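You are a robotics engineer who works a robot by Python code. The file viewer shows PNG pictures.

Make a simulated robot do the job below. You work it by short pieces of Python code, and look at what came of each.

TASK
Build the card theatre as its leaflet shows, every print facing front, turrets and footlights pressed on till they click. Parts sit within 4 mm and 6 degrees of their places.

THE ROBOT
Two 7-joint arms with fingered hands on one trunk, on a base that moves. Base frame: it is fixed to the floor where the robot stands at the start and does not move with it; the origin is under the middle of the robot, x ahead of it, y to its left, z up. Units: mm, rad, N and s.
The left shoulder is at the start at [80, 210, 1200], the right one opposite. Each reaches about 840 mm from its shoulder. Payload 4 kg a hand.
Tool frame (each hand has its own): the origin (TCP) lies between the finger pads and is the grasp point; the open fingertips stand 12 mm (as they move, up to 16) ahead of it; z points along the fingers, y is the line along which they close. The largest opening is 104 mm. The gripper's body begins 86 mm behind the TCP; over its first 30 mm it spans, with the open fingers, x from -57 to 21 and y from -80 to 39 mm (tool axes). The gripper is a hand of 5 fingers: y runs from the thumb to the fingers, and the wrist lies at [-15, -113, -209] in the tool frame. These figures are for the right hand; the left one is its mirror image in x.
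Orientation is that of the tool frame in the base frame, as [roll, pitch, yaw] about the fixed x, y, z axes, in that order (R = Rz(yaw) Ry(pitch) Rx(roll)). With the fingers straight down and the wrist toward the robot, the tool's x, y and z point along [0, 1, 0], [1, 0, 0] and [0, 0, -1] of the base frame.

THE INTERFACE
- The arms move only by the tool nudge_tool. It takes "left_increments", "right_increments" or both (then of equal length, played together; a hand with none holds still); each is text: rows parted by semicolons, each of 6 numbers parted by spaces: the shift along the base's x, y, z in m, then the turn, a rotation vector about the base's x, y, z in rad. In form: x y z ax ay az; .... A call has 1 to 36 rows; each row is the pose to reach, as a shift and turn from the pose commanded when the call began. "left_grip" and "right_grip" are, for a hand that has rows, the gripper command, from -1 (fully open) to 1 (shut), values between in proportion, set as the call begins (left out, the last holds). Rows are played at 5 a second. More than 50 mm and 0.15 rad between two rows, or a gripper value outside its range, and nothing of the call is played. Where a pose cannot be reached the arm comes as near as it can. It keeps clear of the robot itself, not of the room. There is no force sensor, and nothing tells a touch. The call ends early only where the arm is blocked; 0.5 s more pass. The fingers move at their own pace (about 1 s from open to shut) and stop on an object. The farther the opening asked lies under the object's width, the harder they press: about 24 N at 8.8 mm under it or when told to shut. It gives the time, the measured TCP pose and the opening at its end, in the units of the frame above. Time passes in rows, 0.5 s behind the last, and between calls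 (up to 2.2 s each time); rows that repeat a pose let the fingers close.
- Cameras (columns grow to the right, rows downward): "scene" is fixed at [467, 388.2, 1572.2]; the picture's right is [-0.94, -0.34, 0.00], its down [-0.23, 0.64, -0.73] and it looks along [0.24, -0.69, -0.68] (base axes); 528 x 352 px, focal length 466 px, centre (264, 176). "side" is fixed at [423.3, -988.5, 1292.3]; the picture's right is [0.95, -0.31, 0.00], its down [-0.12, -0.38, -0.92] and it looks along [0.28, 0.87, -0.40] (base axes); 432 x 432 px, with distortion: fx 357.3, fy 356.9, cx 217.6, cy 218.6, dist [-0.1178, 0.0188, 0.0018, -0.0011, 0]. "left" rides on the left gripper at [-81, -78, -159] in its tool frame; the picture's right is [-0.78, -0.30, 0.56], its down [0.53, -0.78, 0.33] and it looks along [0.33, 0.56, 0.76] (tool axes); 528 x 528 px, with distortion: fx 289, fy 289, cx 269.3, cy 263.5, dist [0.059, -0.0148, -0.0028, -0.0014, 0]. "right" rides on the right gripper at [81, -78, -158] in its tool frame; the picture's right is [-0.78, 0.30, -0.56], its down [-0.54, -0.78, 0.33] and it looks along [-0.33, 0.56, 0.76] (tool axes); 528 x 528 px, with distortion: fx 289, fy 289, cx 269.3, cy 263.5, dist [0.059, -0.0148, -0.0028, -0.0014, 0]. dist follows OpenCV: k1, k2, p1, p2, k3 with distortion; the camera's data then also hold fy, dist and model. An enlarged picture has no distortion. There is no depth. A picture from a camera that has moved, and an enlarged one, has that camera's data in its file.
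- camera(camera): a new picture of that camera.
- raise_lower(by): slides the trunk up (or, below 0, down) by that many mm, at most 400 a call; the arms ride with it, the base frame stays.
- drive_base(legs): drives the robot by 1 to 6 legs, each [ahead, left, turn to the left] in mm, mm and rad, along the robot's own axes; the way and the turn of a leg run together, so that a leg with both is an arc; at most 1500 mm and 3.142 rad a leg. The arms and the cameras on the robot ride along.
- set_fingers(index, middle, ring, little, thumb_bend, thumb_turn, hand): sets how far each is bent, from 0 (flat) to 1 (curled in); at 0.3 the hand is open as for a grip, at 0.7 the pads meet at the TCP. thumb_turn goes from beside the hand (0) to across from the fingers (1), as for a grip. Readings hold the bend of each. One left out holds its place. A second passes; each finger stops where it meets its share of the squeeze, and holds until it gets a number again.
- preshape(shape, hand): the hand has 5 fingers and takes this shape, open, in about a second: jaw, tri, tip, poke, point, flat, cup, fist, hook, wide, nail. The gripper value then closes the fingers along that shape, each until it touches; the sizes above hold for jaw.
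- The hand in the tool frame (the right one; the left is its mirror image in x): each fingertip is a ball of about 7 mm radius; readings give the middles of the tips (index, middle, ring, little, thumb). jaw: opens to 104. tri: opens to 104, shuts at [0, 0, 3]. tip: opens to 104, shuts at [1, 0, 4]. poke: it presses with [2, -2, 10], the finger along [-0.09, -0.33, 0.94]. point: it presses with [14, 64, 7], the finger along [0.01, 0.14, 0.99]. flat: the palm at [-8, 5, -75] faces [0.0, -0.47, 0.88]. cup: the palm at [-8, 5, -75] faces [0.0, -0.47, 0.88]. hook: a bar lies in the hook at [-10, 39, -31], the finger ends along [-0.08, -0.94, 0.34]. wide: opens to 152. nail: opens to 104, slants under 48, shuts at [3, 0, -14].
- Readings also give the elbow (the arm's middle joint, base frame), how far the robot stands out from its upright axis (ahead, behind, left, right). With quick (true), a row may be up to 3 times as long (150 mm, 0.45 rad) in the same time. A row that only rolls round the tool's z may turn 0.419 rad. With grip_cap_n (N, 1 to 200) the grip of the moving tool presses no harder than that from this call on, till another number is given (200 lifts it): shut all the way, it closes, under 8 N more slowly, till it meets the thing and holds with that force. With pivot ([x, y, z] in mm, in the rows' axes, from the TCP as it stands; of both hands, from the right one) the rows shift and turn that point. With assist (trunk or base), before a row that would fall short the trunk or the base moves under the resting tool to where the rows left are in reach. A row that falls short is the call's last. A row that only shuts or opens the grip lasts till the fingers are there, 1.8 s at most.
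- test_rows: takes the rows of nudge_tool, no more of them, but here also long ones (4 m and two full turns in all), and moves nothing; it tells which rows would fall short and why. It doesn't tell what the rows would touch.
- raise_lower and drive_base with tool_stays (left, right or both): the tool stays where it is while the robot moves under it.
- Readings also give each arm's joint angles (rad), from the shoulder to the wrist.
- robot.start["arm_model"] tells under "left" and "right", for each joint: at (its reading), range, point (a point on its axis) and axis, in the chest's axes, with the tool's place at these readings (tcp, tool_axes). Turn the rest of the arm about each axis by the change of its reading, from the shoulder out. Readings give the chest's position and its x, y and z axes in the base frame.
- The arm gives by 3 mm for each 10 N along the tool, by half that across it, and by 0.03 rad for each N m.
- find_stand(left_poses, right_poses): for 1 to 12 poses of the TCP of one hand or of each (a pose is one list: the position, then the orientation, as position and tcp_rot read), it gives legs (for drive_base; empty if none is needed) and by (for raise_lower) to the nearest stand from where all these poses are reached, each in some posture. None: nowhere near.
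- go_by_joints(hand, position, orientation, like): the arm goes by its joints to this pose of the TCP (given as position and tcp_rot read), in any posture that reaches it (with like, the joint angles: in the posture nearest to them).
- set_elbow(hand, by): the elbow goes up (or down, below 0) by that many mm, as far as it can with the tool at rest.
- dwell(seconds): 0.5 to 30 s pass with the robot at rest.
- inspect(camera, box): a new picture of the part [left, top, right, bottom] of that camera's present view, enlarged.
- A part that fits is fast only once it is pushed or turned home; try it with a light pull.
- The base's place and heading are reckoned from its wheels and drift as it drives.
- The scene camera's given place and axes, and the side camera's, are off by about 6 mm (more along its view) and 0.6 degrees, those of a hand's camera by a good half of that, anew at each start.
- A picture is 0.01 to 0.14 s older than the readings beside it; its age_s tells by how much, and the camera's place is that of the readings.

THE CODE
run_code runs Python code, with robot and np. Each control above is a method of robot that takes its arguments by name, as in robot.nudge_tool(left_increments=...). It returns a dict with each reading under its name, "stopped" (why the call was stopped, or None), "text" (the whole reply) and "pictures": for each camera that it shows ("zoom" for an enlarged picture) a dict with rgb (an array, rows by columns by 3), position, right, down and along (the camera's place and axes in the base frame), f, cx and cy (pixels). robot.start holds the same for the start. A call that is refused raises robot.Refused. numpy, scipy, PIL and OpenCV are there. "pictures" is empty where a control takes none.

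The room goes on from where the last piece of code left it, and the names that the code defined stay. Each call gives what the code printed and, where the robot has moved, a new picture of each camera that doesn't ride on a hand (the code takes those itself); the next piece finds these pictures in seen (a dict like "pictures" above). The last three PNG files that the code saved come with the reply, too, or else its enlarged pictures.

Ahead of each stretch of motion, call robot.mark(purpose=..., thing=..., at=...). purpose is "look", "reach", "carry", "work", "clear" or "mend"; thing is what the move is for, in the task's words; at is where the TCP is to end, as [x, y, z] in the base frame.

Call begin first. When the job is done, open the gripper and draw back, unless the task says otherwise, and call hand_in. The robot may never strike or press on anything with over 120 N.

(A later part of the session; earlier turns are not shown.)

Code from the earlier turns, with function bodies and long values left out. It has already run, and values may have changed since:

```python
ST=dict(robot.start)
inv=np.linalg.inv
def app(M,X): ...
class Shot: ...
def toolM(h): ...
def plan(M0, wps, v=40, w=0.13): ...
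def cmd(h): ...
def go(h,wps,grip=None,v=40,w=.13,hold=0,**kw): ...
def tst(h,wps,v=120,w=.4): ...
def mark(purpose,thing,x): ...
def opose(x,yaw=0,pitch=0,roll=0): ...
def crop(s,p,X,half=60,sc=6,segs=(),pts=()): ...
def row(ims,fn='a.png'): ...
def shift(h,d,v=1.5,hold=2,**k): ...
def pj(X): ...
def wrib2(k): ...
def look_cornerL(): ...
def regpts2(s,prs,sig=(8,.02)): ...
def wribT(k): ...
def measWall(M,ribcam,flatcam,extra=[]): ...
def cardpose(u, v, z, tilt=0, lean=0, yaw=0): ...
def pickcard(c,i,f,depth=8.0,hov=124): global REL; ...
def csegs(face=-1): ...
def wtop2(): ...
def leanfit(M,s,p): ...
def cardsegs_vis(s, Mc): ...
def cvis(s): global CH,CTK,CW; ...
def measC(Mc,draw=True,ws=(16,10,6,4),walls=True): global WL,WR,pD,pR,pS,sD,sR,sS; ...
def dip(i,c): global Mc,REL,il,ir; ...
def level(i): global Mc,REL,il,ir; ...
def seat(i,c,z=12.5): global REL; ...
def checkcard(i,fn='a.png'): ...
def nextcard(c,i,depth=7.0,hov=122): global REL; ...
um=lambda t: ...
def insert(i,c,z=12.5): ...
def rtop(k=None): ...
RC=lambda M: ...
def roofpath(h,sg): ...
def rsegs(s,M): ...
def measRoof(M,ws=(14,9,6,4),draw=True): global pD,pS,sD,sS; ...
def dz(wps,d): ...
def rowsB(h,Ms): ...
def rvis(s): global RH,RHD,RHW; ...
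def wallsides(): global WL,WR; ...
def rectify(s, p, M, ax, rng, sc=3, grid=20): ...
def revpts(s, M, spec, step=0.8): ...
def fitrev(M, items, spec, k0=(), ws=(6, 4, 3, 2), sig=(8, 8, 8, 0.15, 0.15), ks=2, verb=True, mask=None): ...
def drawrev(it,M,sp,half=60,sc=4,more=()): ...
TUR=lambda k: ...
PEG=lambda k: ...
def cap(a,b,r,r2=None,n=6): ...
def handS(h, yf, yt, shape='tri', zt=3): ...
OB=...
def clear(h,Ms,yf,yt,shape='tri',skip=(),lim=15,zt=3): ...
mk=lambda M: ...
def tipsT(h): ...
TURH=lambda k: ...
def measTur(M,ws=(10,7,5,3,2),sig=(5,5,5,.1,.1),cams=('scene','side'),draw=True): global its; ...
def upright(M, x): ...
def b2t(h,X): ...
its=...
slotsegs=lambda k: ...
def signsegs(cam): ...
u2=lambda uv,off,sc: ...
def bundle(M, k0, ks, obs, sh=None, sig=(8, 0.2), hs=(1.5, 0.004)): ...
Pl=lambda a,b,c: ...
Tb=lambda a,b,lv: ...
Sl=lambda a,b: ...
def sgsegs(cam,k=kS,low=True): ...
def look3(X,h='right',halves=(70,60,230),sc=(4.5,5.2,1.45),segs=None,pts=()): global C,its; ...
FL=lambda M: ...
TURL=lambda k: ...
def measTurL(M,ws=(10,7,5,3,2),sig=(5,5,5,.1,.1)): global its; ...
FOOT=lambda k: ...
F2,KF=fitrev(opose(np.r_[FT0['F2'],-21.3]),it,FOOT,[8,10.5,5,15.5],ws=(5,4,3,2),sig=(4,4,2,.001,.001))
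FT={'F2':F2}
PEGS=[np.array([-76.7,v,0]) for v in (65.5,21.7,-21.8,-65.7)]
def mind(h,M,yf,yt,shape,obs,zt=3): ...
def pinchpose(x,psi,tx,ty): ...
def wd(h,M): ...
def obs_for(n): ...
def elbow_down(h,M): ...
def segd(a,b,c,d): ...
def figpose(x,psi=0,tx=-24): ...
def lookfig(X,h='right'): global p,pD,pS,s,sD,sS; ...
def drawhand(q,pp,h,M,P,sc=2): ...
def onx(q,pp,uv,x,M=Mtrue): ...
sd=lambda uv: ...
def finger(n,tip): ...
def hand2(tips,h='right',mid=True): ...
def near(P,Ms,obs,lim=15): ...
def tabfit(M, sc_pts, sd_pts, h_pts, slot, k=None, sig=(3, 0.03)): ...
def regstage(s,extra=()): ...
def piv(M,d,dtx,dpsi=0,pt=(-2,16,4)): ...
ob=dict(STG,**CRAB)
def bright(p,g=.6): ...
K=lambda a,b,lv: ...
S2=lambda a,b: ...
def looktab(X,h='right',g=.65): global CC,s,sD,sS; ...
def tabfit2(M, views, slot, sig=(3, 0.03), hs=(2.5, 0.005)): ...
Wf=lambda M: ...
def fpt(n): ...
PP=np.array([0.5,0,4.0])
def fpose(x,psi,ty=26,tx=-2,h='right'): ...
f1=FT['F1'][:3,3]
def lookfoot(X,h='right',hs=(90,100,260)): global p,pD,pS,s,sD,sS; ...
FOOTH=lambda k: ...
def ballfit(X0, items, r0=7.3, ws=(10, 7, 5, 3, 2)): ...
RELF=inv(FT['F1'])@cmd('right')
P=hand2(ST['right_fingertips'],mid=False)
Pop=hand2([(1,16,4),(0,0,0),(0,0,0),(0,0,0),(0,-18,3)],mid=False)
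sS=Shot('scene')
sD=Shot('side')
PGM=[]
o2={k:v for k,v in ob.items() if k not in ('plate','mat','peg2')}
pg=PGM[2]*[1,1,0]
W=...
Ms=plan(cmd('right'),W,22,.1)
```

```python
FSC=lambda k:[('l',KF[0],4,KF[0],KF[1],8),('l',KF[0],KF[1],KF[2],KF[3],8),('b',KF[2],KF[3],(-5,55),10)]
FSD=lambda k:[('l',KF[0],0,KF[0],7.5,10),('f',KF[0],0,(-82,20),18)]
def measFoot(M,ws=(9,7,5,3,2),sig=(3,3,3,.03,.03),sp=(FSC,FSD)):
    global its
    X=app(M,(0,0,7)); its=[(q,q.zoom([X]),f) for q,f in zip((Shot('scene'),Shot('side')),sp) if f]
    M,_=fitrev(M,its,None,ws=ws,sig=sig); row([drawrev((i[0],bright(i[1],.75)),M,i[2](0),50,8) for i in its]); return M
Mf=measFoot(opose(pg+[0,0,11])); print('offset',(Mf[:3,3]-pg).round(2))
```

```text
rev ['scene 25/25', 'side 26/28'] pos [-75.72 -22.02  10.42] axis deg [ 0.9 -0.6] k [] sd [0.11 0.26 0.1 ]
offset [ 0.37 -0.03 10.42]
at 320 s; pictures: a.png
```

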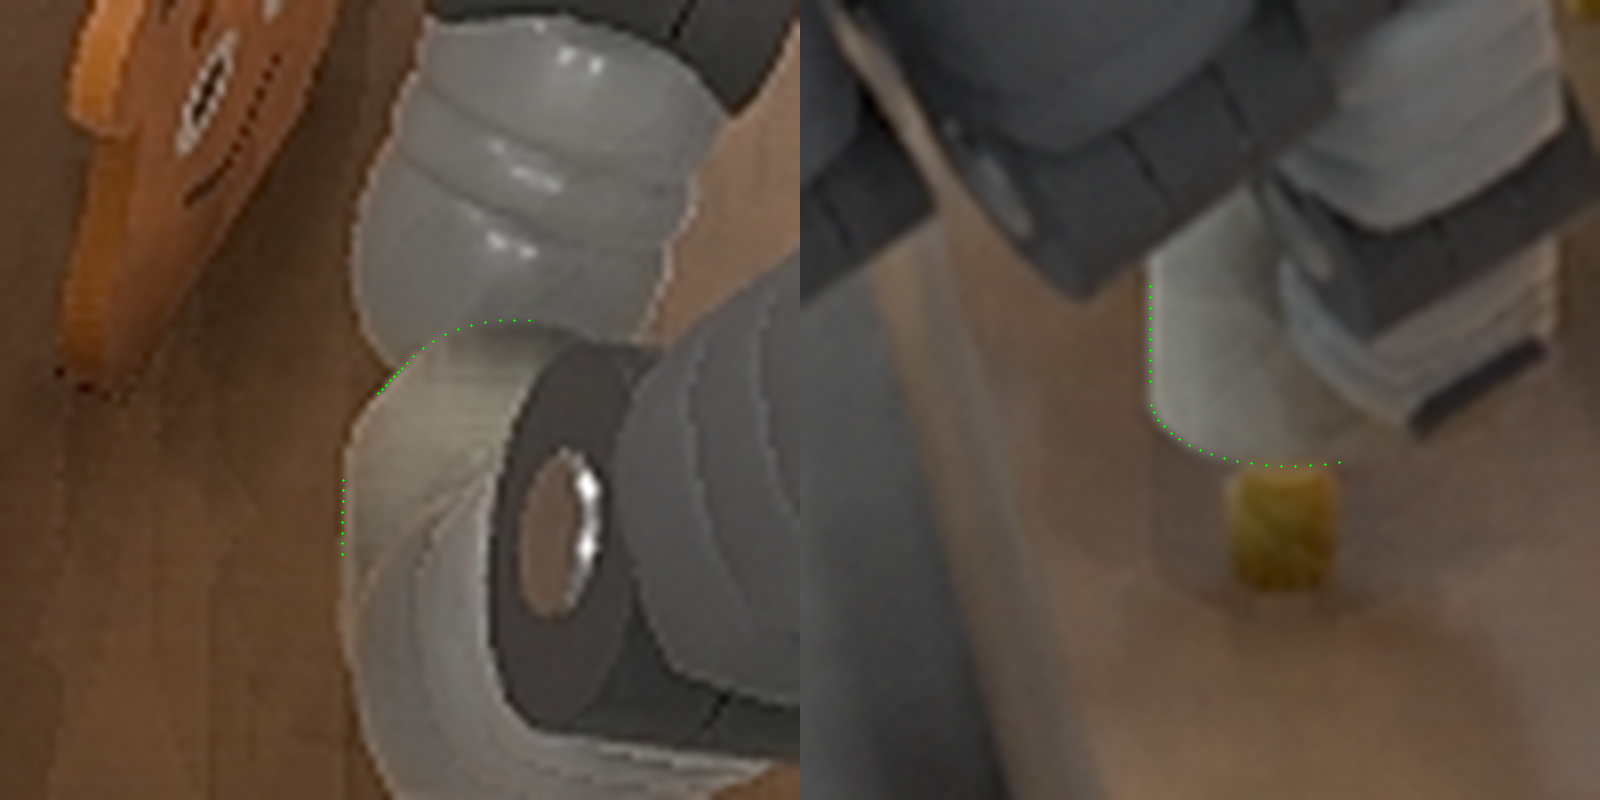

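```python
import inspect as _i
print(pg, Mf[:3,3], PGM)
print(cmd('right')[:3,3], toolM('right')[:3,3])
print(FT)
```

```text
[-76.084 -21.983   0.   ] [-75.716 -22.015  10.425] [array([-76.25 ,  65.939,   0.001]), array([-76.133,  21.7  ,   0.028]), array([-76.084, -21.983,   0.003]), array([-76.233, -65.808,   0.195])]
[-76.428 -23.428  25.474] [-76.926 -21.973  25.752]
{'F2': array([[   1.   ,    0.   ,   -0.   ,  -46.527],
       [   0.   ,    1.   ,    0.   , -124.894],
       [   0.   ,   -0.   ,    1.   ,  -21.699],
       [   0.   ,    0.   ,    0.   ,    1.   ]]), 'F1': array([[   1.   ,    0.   ,   -0.   , -115.512],
       [   0.   ,    1.   ,    0.   ,  -54.686],
       [   0.   ,   -0.   ,    1.   ,  -21.231],
       [   0.   ,    0.   ,    0.   ,    1.   ]]), 'F3': array([[  1.   ,   0.   ,   0.   , 146.782],
       [  0.   ,   1.   ,  -0.   ,   2.012],
       [ -0.   ,   0.   ,   1.   , -21.317],
       [  0.   ,   0.   ,   0.   ,   1.   ]]), 'F4': array([[  1.   ,   0.   ,  -0.   ,  75.764],
       [  0.   ,   1.   ,   0.   , 135.759],
       [  0.   ,  -0.   ,   1.   , -21.328],
       [  0.   ,   0.   ,   0.   ,   1.   ]])}
at 320 s; pictures: none, as the robot has not moved
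```

```python
mark('work','footlight (press onto its peg)',cmd('right')[:3,3]+[-0.3,0,-11])
C_hover=cmd('right').copy()
shift('right',[-0.3,0,-8.5],v=3,hold=1)
Mf=measFoot(opose(pg+[0,0,1.9])); print(Mf[:3,3]-pg, Mf[:3,2])
```

```text
right t 321.5 at [-76.3 -21.6  19.9] [-66.1  -2.2  26.2] read-cmd [0.5 1.8 2.9] [-0.08 -0.25 -0.08] gap 10.4 q [ 0.62 -0.51 -1.23  1.52 -1.31 -1.24  2.2 ]
rev ['scene 24/25', 'side 28/28'] pos [-76.2  -22.09   4.32] axis deg [ 2.5 -1.4] k [] sd [0.12 0.26 0.1 ]
[-0.114 -0.109  4.323] [ 0.043 -0.024  0.999]
at 322 s; pictures: scene, side, a.png
```

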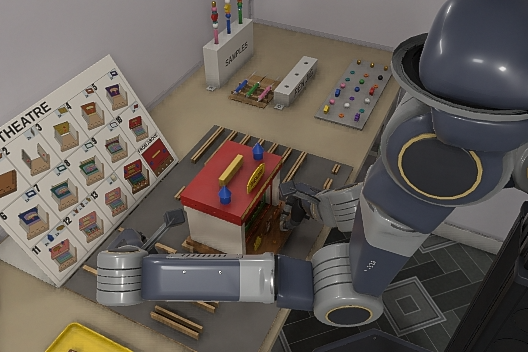

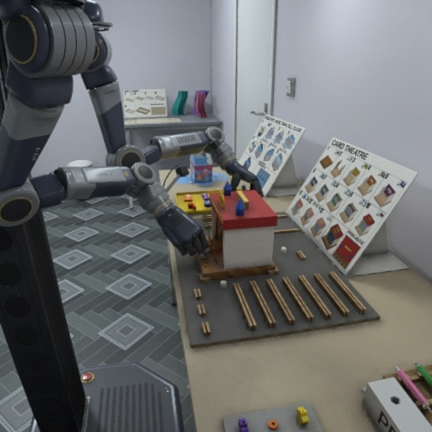

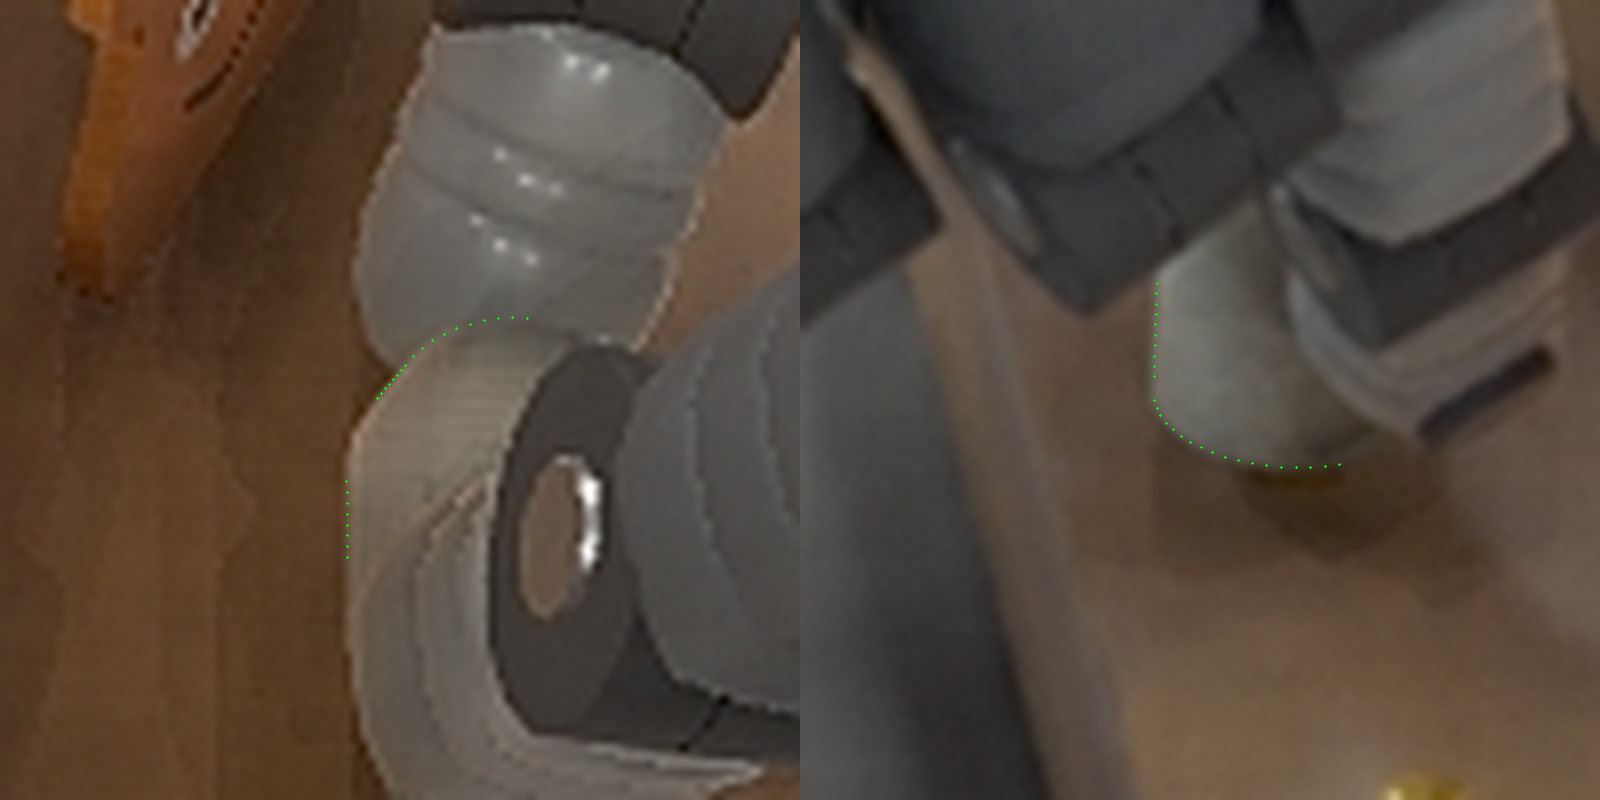

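```python
shift('right',[0,0,-4],v=2,hold=1,grip=1,grip_cap_n=22)
Mf=measFoot(opose(pg+[0,0,1.5])); print(Mf[:3,3]-pg, Mf[:3,2])
```

```text
right t 322.4 at [-78.3 -22.2  15.6] [-66.   -2.2  26.2] read-cmd [-1.6  1.2  2.7] [-0.08 -0.25  0.04] gap 9.5 q [ 0.62 -0.5  -1.23  1.51 -1.31 -1.24  2.22]
rev ['scene 23/26', 'side 9/16'] pos [-75.76 -21.38   3.76] axis deg [0.7 0.1] k [] sd [0.14 0.31 0.18]
[0.321 0.606 3.759] [0.013 0.002 1.   ]
at 322 s; pictures: scene, side, a.png
```

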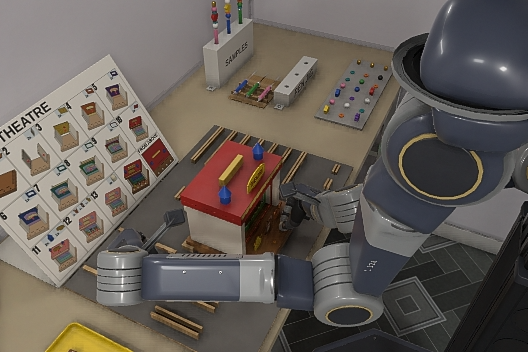

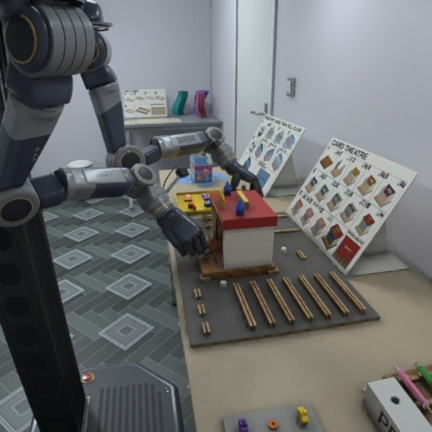

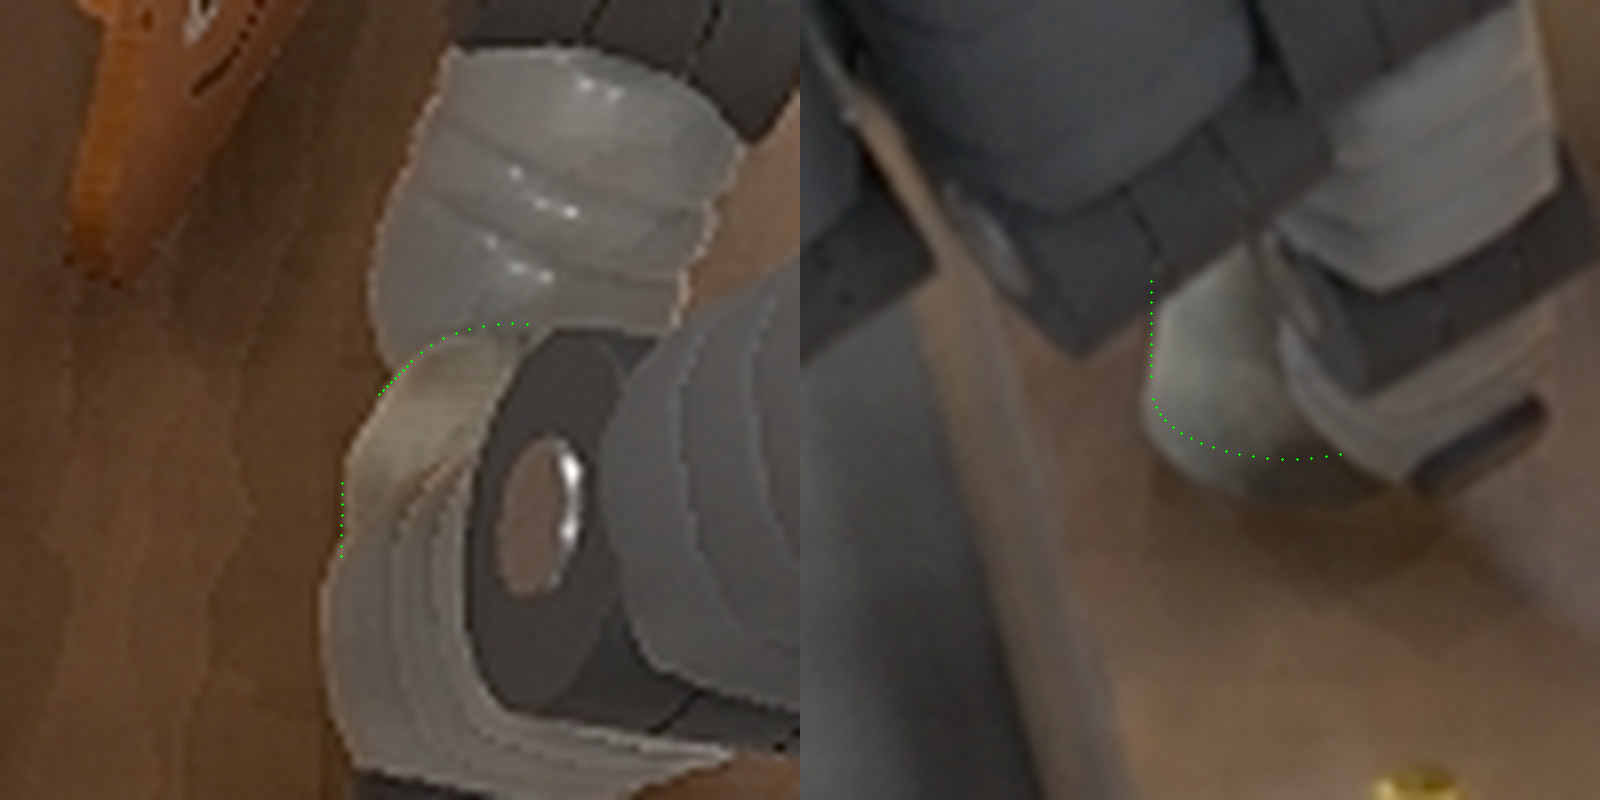

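```python
lookfoot(pg+[0,0,7],'right',(70,80,200))
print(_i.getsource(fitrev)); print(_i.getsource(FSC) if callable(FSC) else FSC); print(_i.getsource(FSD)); print(ST['right_fingertips'])
```

```text
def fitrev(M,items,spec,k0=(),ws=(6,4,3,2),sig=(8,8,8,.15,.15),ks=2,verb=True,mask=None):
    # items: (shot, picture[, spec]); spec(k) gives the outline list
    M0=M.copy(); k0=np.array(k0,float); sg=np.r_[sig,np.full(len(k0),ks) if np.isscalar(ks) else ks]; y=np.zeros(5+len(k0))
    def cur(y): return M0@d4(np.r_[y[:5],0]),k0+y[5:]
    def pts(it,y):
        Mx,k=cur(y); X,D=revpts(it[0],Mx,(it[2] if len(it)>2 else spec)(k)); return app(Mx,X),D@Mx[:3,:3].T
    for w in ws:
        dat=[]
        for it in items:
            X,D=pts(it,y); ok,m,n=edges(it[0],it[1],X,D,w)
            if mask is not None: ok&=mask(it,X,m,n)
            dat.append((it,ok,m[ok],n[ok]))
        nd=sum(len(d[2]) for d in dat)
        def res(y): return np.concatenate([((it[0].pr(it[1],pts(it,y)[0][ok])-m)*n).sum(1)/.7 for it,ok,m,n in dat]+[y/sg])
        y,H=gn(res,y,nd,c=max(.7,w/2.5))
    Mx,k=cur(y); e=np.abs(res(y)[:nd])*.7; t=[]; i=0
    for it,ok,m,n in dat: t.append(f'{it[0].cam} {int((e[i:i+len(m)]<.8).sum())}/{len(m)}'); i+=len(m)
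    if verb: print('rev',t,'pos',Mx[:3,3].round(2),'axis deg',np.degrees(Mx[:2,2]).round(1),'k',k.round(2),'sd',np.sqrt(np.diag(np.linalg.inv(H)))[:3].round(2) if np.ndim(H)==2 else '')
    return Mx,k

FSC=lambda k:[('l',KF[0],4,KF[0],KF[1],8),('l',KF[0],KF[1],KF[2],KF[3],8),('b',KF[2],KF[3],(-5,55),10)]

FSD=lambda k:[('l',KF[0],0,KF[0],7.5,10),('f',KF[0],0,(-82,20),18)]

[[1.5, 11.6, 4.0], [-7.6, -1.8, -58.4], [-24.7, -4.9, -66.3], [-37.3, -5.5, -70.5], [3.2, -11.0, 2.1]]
at 322 s; pictures: a.png
```

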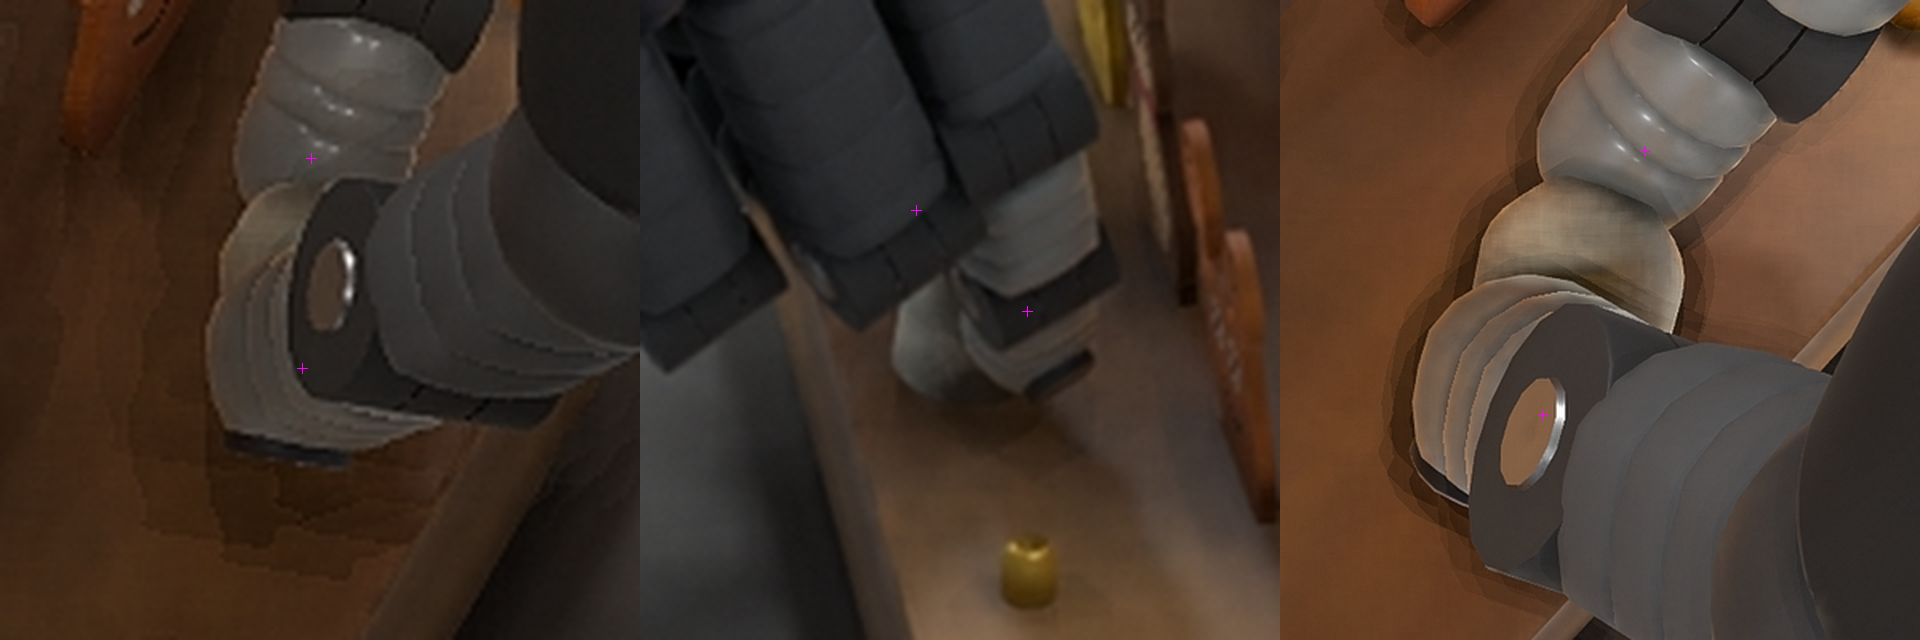

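```python
X=pg+[0,0,8]
qS,qD,qH=Shot('scene'),Shot('side'),Shot('right'); zS,zD,zH=qS.zoom([X]),qD.zoom([X]),qH.zoom([X])
FSD2=lambda k:[('l',KF[0],0,KF[0],6,10),('f',KF[0],0,(-82,20),18)]
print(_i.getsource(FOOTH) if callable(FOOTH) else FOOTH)
res=[]
for z in (1.0,2.2):
  for pit in (0,8):
    M,_=fitrev(opose(pg+[0,0,z],0,pit,0),[(qS,zS,FSC),(qD,zD,FSD2)],None,ws=(5,4,3,2),sig=(3,3,3,.1,.1)); res.append(M)
M=res[-1]
row([drawrev((qS,bright(zS,.75)),M,FSC(0),50,6),drawrev((qD,bright(zD,.6)),M,FSD2(0),50,6),drawrev((qH,zH),M,FOOTH(0) if callable(FOOTH) else FOOTH,150,2)])
```

```text
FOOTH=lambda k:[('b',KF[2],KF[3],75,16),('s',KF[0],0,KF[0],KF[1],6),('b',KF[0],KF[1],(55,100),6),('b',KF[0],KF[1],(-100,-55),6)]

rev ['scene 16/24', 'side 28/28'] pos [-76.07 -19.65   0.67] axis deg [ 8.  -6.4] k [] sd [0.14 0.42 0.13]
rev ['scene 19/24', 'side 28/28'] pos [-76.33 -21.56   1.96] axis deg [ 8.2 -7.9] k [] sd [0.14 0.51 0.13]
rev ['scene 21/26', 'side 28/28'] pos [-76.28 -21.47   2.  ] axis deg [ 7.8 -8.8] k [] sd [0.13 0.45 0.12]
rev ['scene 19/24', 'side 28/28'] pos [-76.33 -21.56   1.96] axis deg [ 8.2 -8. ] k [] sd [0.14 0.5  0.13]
at 322 s; pictures: a.png
```

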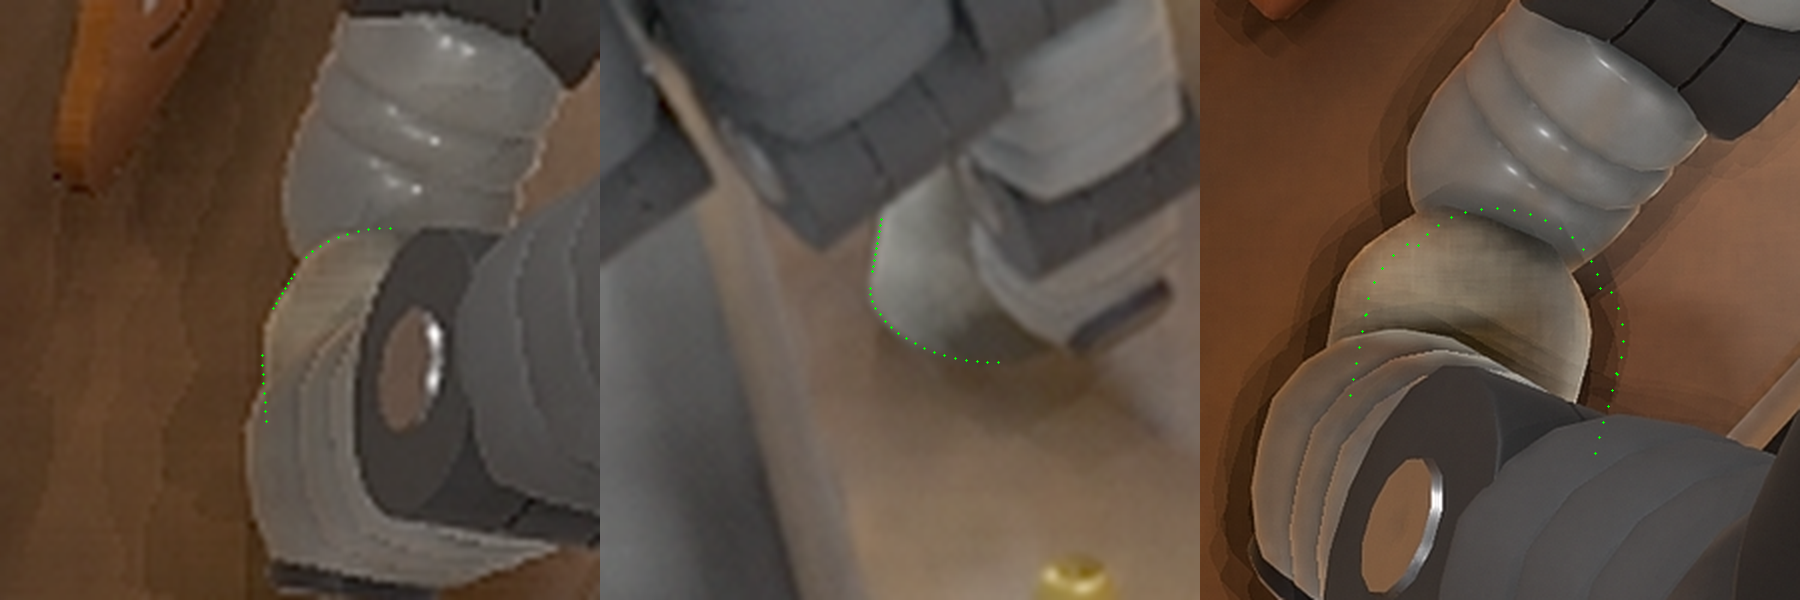

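```python
def measF(pg,z=1,sp=(FSC,FSD2),inits=((0,0),(6,6)),hand=None):
    X=pg+[0,0,8]; qS,qD=Shot('scene'),Shot('side'); zS,zD=qS.zoom([X]),qD.zoom([X]); its=[(q,zz,f) for q,zz,f in ((qS,zS,sp[0]),(qD,zD,sp[1])) if f]
    for pit,rol in inits: M,_=fitrev(opose(pg+[0,0,z],0,pit,rol),its,None,ws=(6,5,4,3,2),sig=(2,2,3,.08,.08))
    ims=[drawrev((i[0],bright(i[1],.7)),M,i[2](0),50,6) for i in its]
    if hand: qH=Shot(hand); zH=qH.zoom([X]); ims.append(crop(qH,zH,X,150,2)[0])
    row(ims); print('rel peg',(M[:3,3]-pg).round(2)); return M
shift('right',[-1.3,1.1,-1],v=1.5,hold=2)
Mf=measF(pg,1,hand='right'); print(ST['right_fingertips'])
```

```text
right t 323.3 at [-78.1 -20.7  15.6] [-66.   -2.2  26.2] read-cmd [-0.1  1.6  3.7] [-0.13 -0.27  0.01] gap 9.1 q [ 0.63 -0.5  -1.24  1.5  -1.32 -1.24  2.22]
rev ['scene 22/26', 'side 27/28'] pos [-76.35 -21.12   0.14] axis deg [ 4.  -3.7] k [] sd [0.13 0.45 0.12]
rev ['scene 23/26', 'side 28/28'] pos [-76.34 -20.72   0.18] axis deg [ 4.  -6.6] k [] sd [0.12 0.44 0.1 ]
rel peg [-0.26  1.27  0.18]
[[1.5, 11.6, 4.0], [-7.6, -1.8, -58.4], [-24.7, -4.9, -66.3], [-37.3, -5.5, -70.5], [2.1, -10.7, 2.0]]
at 323 s; pictures: scene, side, a.png
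```

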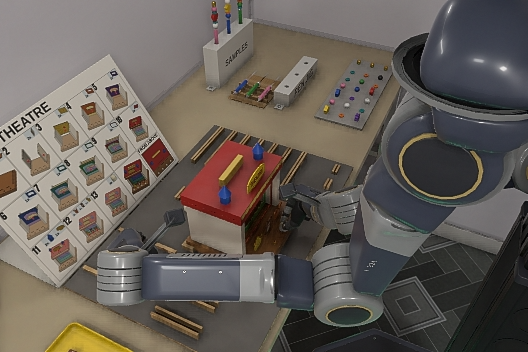

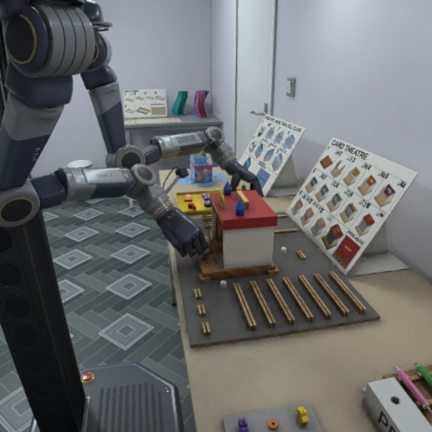

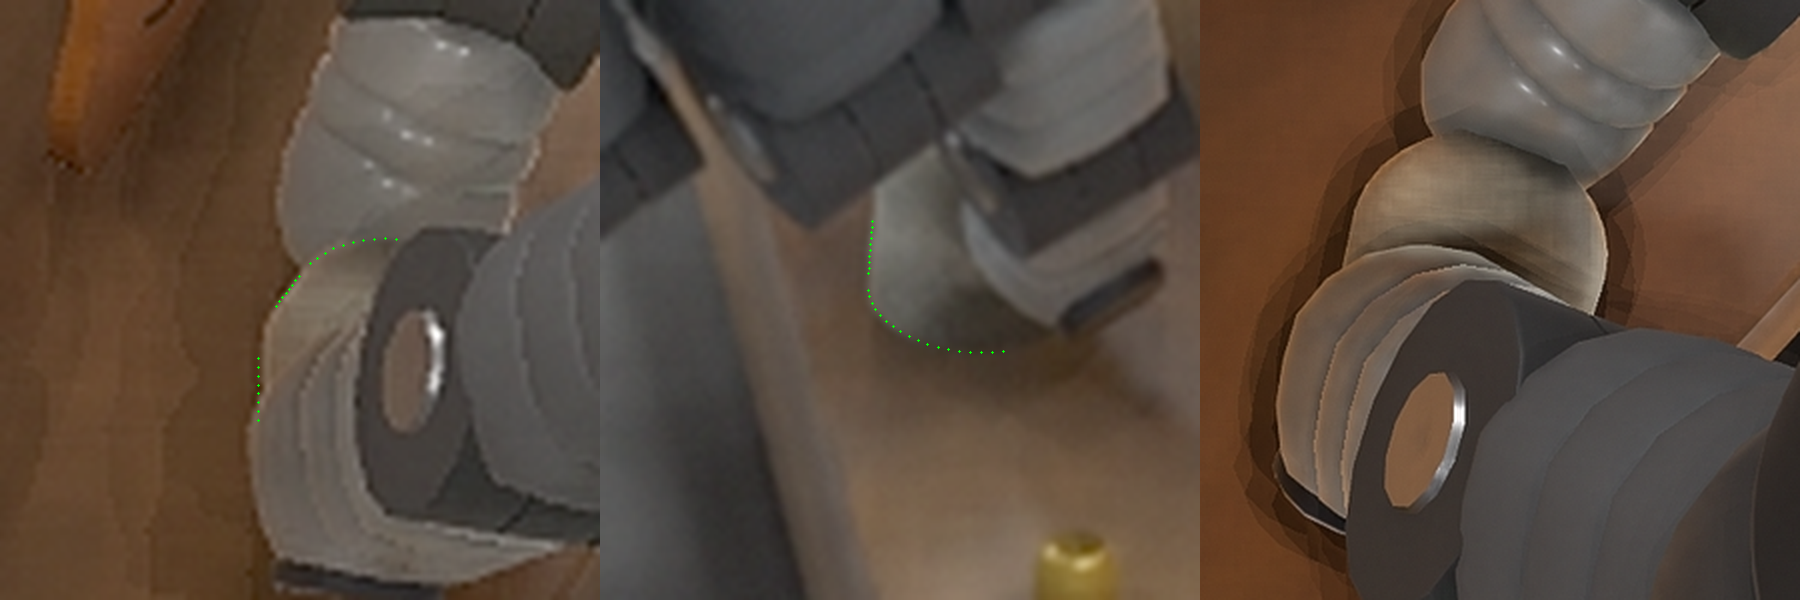

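```python
shift('right',[-0.7,0.3,-2.2],v=1.5,hold=2)
Mf=measF(pg,0,hand='right'); print(ST['right_fingertips'])
```

```text
right t 324.4 at [-78.5 -20.9  15.1] [-66.1  -2.2  26.4] read-cmd [0.3 1.2 5.4] [-0.03 -0.48 -0.1 ] gap 9.2 q [ 0.62 -0.5  -1.23  1.5  -1.32 -1.24  2.23]
rev ['scene 21/26', 'side 28/28'] pos [-76.36 -21.64   0.11] axis deg [ 0.7 -1.9] k [] sd [0.12 0.43 0.12]
rev ['scene 21/26', 'side 28/28'] pos [-76.37 -21.37   0.14] axis deg [ 0.7 -3.6] k [] sd [0.11 0.43 0.11]
rel peg [-0.28  0.61  0.14]
[[0.5, 10.0, 4.2], [-7.6, -1.8, -58.4], [-24.7, -4.9, -66.3], [-37.3, -5.5, -70.5], [2.1, -10.7, 2.0]]
at 324 s; pictures: scene, side, a.png
```

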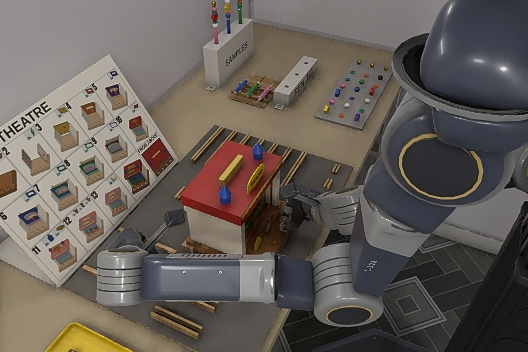

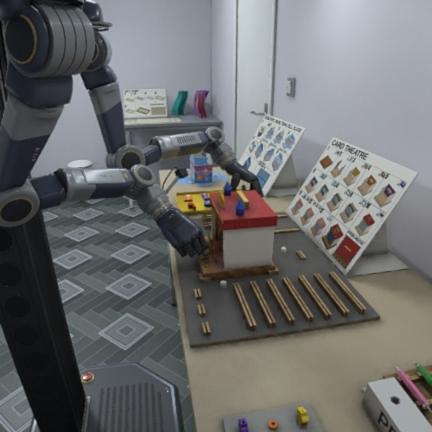

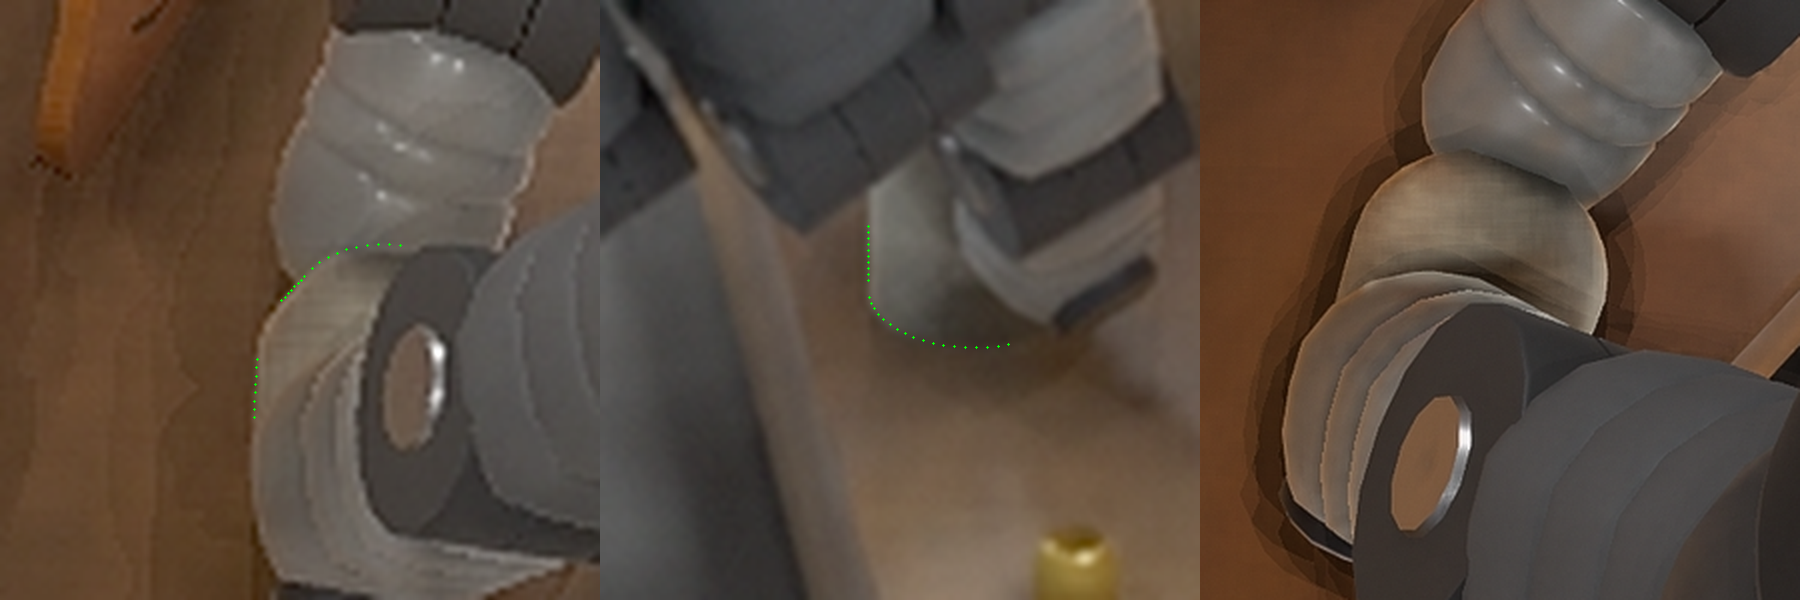

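```python
mark('work','footlight (light pull to check the click)',cmd('right')[:3,3]+[0,0,7.5])
shift('right',[0.8,-0.4,7.5],v=2.5,hold=2)
Mf=measF(pg,0.5,hand='right'); print(ST['right_fingertips'])
```

```text
right t 326.3 at [-76.6 -20.8  16.6] [-66.1  -1.9  25.9] read-cmd [ 1.4  1.6 -0.7] [ 0.03  0.12 -0.07] gap 10.2 q [ 0.63 -0.5  -1.24  1.51 -1.31 -1.24  2.21]
rev ['scene 25/26', 'side 23/23'] pos [-76.3  -21.68   0.24] axis deg [-2.3  2.4] k [] sd [0.12 0.45 0.12]
rev ['scene 24/26', 'side 23/23'] pos [-76.28 -21.22   0.23] axis deg [-2.2 -0.7] k [] sd [0.12 0.48 0.12]
rel peg [-0.2   0.77  0.23]
[[0.5, 10.0, 4.2], [-7.2, -2.4, -59.5], [-24.7, -4.9, -66.3], [-37.3, -5.2, -71.0], [-2.3, -12.0, 1.9]]
at 326 s; pictures: scene, side, a.png
```

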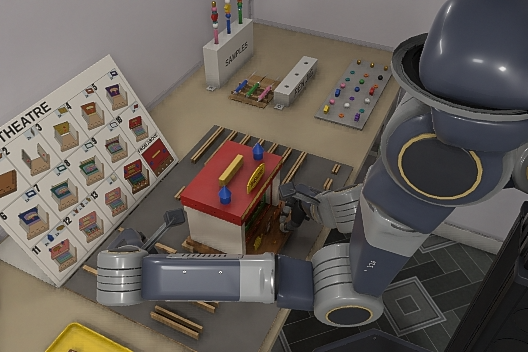

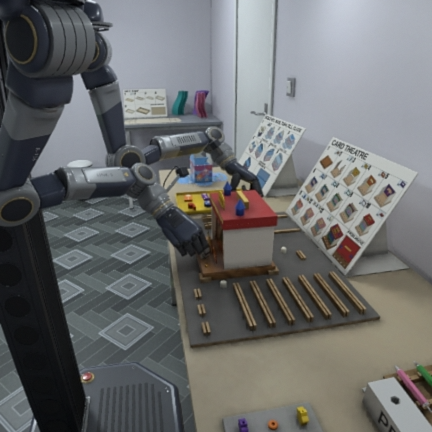

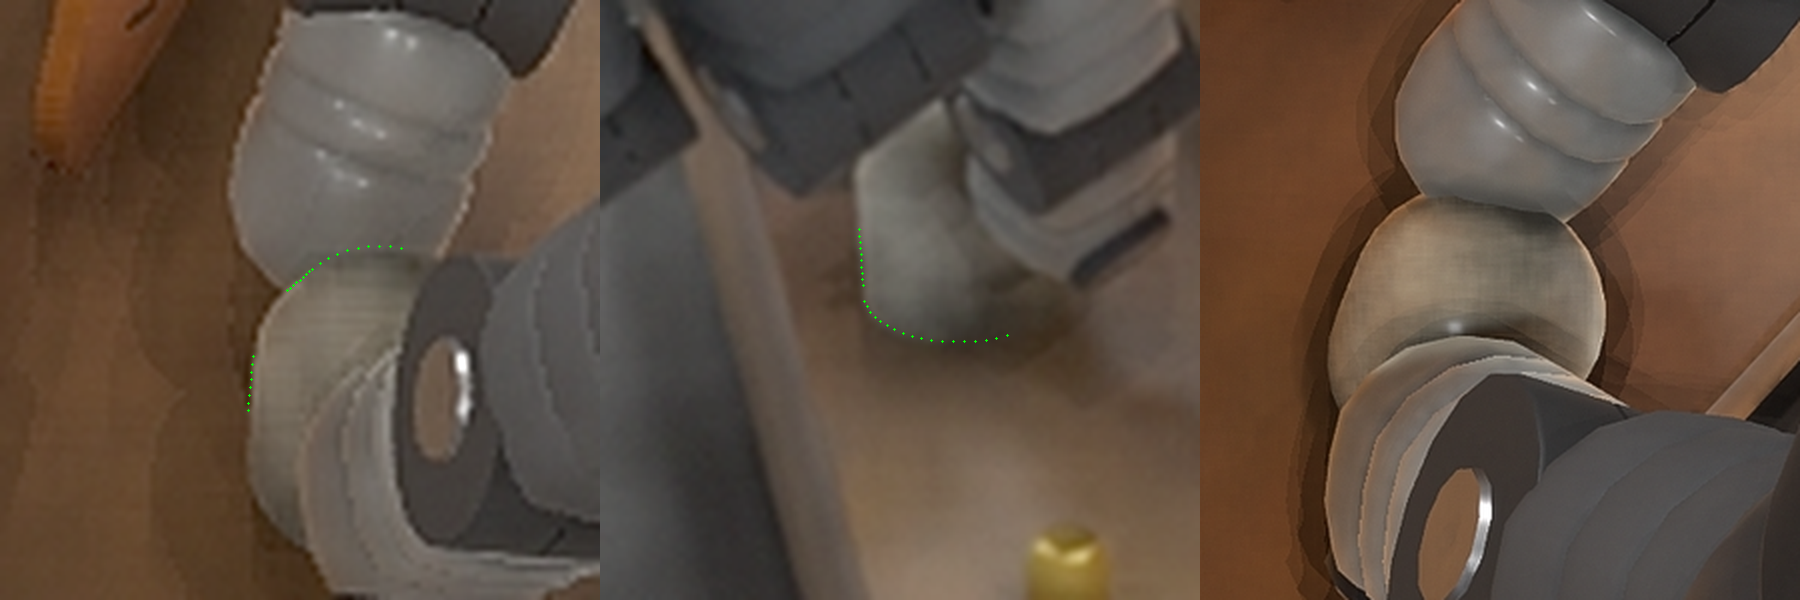

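```python
shift('right',[0,0,1.5],v=1.5,hold=1)
Mf=measF(pg,0.5,hand='right',inits=((0,0),)); print(ST['right_fingertips'])
```

```text
right t 326.8 at [-76.8 -20.9  17.1] [-66.   -2.   25.9] read-cmd [ 1.2  1.6 -1.7] [-0.02  0.1   0.02] gap 8.8 q [ 0.63 -0.51 -1.24  1.52 -1.31 -1.24  2.21]
rev ['scene 18/24', 'side 24/24'] pos [-76.27 -21.86   0.43] axis deg [-2.1  2.5] k [] sd [0.12 0.45 0.13]
rel peg [-0.18  0.12  0.43]
[[0.5, 10.0, 4.2], [-7.2, -2.4, -59.5], [-24.8, -3.7, -66.9], [-37.3, -5.2, -71.0], [-1.9, -12.1, 2.2]]
at 327 s; pictures: scene, side, a.png
```

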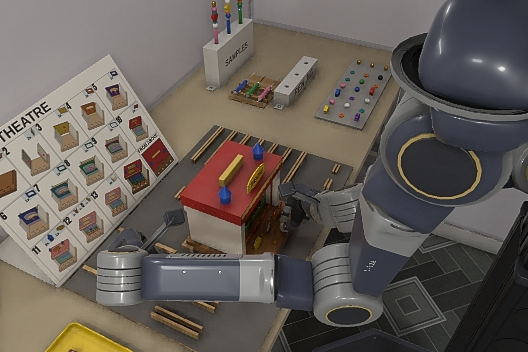

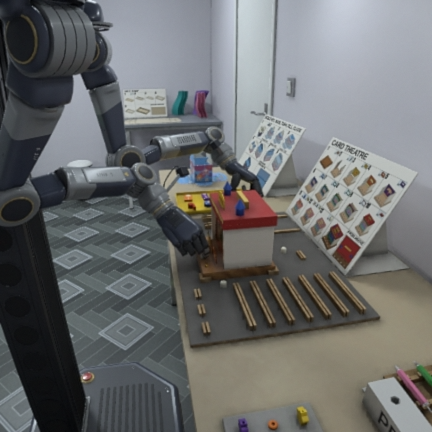

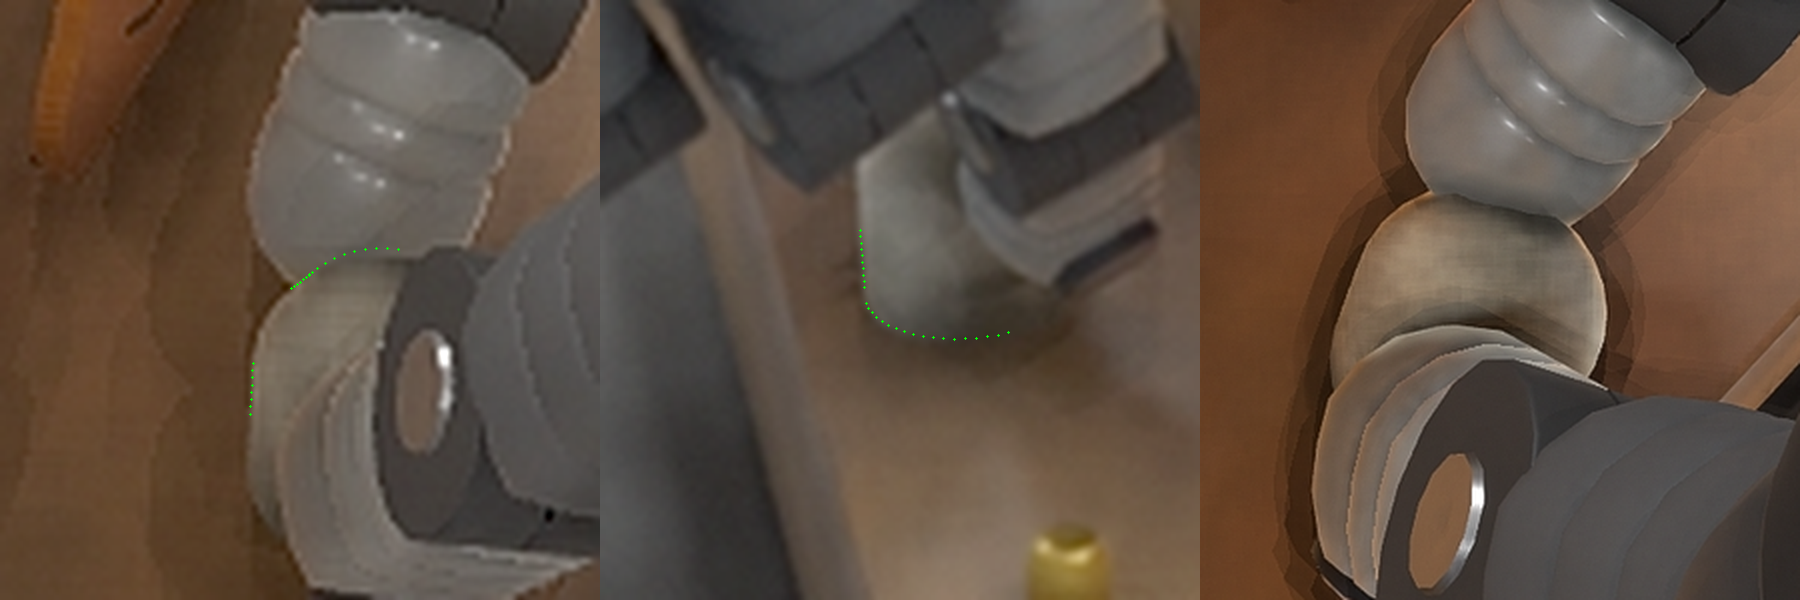

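```python
print(list(ob.keys())); print(list(OB.keys())); print(PP); print(RELF.round(2))
for k in ob: print(k, np.shape(ob[k]) if not isinstance(ob[k],tuple) else ob[k])
```

```text
['roof', 'wallL', 'wallR', 'plate', 'redlow', 'redR', 'redL', 'cbody', 'clawL', 'clawR', 'peg0', 'peg1', 'peg2', 'peg3', 'redtop', 'redtR', 'redtL', 'green', 'greenR', 'greenL', 'bear', 'duck', 'F2', 'F3', 'F4', 'mat', 'sign', 'turR', 'turL']
['roof', 'house', 'plate', 'handle', 'mat', 'signst', 'figst', 'F1', 'F2', 'F3', 'F4', 'turR', 'sign', 'turL', 'wallL', 'wallR', 'rackL']
[0.5 0.  4. ]
[[ 0.85  0.31  0.43 -0.49]
 [ 0.29 -0.95  0.11 -1.4 ]
 [ 0.44  0.03 -0.9  14.47]
 [ 0.    0.    0.    1.  ]]
roof ((-41.5, -90.3, 106), (86.5, 92, 131))
wallL ((-37.5, 77, 0), (82, 86.5, 110))
wallR ((-37.5, -86, 0), (82, -77, 110))
plate ((-89.5, -94.3, -20), (89.5, 94.3, 0))
redlow ((-26.8, -80, 0), (-24.4, 80, 7))
redR ((-26.8, -80, 0), (-24.4, -68, 110))
redL ((-26.8, 68, 0), (-24.4, 80, 110))
cbody ((-52.5, -59.5, 0), (-47.5, -32, 24))
clawL ((-53.5, -40, 22), (-47, -27, 36))
clawR ((-53.5, -64.5, 22), (-47, -51.5, 36))
peg0 (array([-79.7,  62.5,   0. ]), array([-73.7,  68.5,   6. ]))
peg1 (array([-79.7,  18.7,   0. ]), array([-73.7,  24.7,   6. ]))
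peg2 (array([-79.7, -24.8,   0. ]), array([-73.7, -18.8,   6. ]))
peg3 (array([-79.7, -68.7,   0. ]), array([-73.7, -62.7,   6. ]))
redtop ((-26.8, -80, 98), (-24.4, 80, 110))
redtR ((-26.8, -80, 87), (-24.4, -50, 110))
redtL ((-26.8, 50, 87), (-24.4, 80, 110))
green ((-13, -80, 0), (-10, 80, 24))
greenR ((-13, -80, 0), (-10, -62, 110))
greenL ((-13, 62, 0), (-10, 80, 110))
bear ((-54, -13, 0), (-46.5, 13, 41))
duck ((-54, 28, 0), (-46.5, 64, 38))
F2 (array([ -54.527, -132.894,  -21.699]), array([ -38.527, -116.894,   -5.699]))
F3 (array([138.782,  -5.988, -21.317]), array([154.782,  10.012,  -5.317]))
F4 (array([ 67.764, 127.759, -21.328]), array([ 83.764, 143.759,  -5.328]))
mat ((-400, -500, -60), (500, 500, -20.3))
sign ((-28.5, -34, 131), (-26, 35.5, 160))
turR ((-9, -79, 131), (15, -54, 170))
turL ((-9, 57, 131), (15, 81, 170))
at 327 s; pictures: none, as the robot has not moved
```

```python
ob['peg2']=(np.array([-83.6,-29.5,0.]),np.array([-68.6,-14.5,14.]))
def tipsO(g,h='right'): 
    t=np.array([[0.8,g/2+6.3,4.0],[-7.6,-1.8,-58.4],[-24.7,-4.9,-66.3],[-37.3,-5.5,-70.5],[0.3,-g/2-6.7,2.5]]); 
    if h=='left': t[:,0]*=-1
    return t
F2=np.array([-46.53,-124.89,-21.5])
c0=cmd('right')
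w1=c0.copy(); w1[:3,3]+=[-4,0,18]
off=np.array([1.3,1.3,1.5])
for psi in (-30,-20,-10):
    hv=fpose(F2+off+[0,0,30],psi); dn=fpose(F2+off+[0,0,10.4],psi)
    wps=[(w1,9),fpose([-100,-60,42],-55),fpose([-85,-120,35],(psi-55)/2),(hv,25)]
    Ms=plan(c0,wps,40,.13)
    print(psi,len(Ms),near(hand2(tipsO(23),'right',mid=False),Ms,ob,10))
    print('   down',near(hand2(tipsO(25),'right',mid=False),[dn],ob,12))
    tst('right',wps+[dn])
```

```text
-30 9 {('fingers', 'cbody'): (8.5, 0), ('fingers', 'clawL'): (7.7, 0), ('fingers', 'clawR'): (7.4, 0), ('fingers', 'peg2'): (3.3, 0), ('thumb', 'peg2'): (3.4, 0)}
   down {('fingers', 'F2'): (2.7, 0), ('fingers', 'mat'): (4.5, 0), ('thumb', 'plate'): (11.9, 0), ('thumb', 'F2'): (0.6, 0), ('thumb', 'mat'): (3.7, 0)}
7 every row is in reach
-20 10 {('fingers', 'cbody'): (8.6, 0), ('fingers', 'clawL'): (7.7, 0), ('fingers', 'clawR'): (7.4, 0), ('fingers', 'peg2'): (3.3, 0), ('thumb', 'peg2'): (3.4, 0)}
   down {('fingers', 'F2'): (4.0, 0), ('fingers', 'mat'): (4.5, 0), ('thumb', 'F2'): (1.6, 0), ('thumb', 'mat'): (3.7, 0)}
7 every row is in reach
-10 11 {('fingers', 'cbody'): (8.6, 0), ('fingers', 'clawL'): (7.8, 0), ('fingers', 'clawR'): (7.5, 0), ('fingers', 'peg2'): (3.4, 0), ('thumb', 'peg2'): (3.5, 0)}
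   down {('fingers', 'F2'): (4.8, 0), ('fingers', 'mat'): (4.5, 0), ('thumb', 'F2'): (2.3, 0), ('thumb', 'mat'): (3.7, 0)}
7 every row is in reach
at 327 s; pictures: scene, side
```

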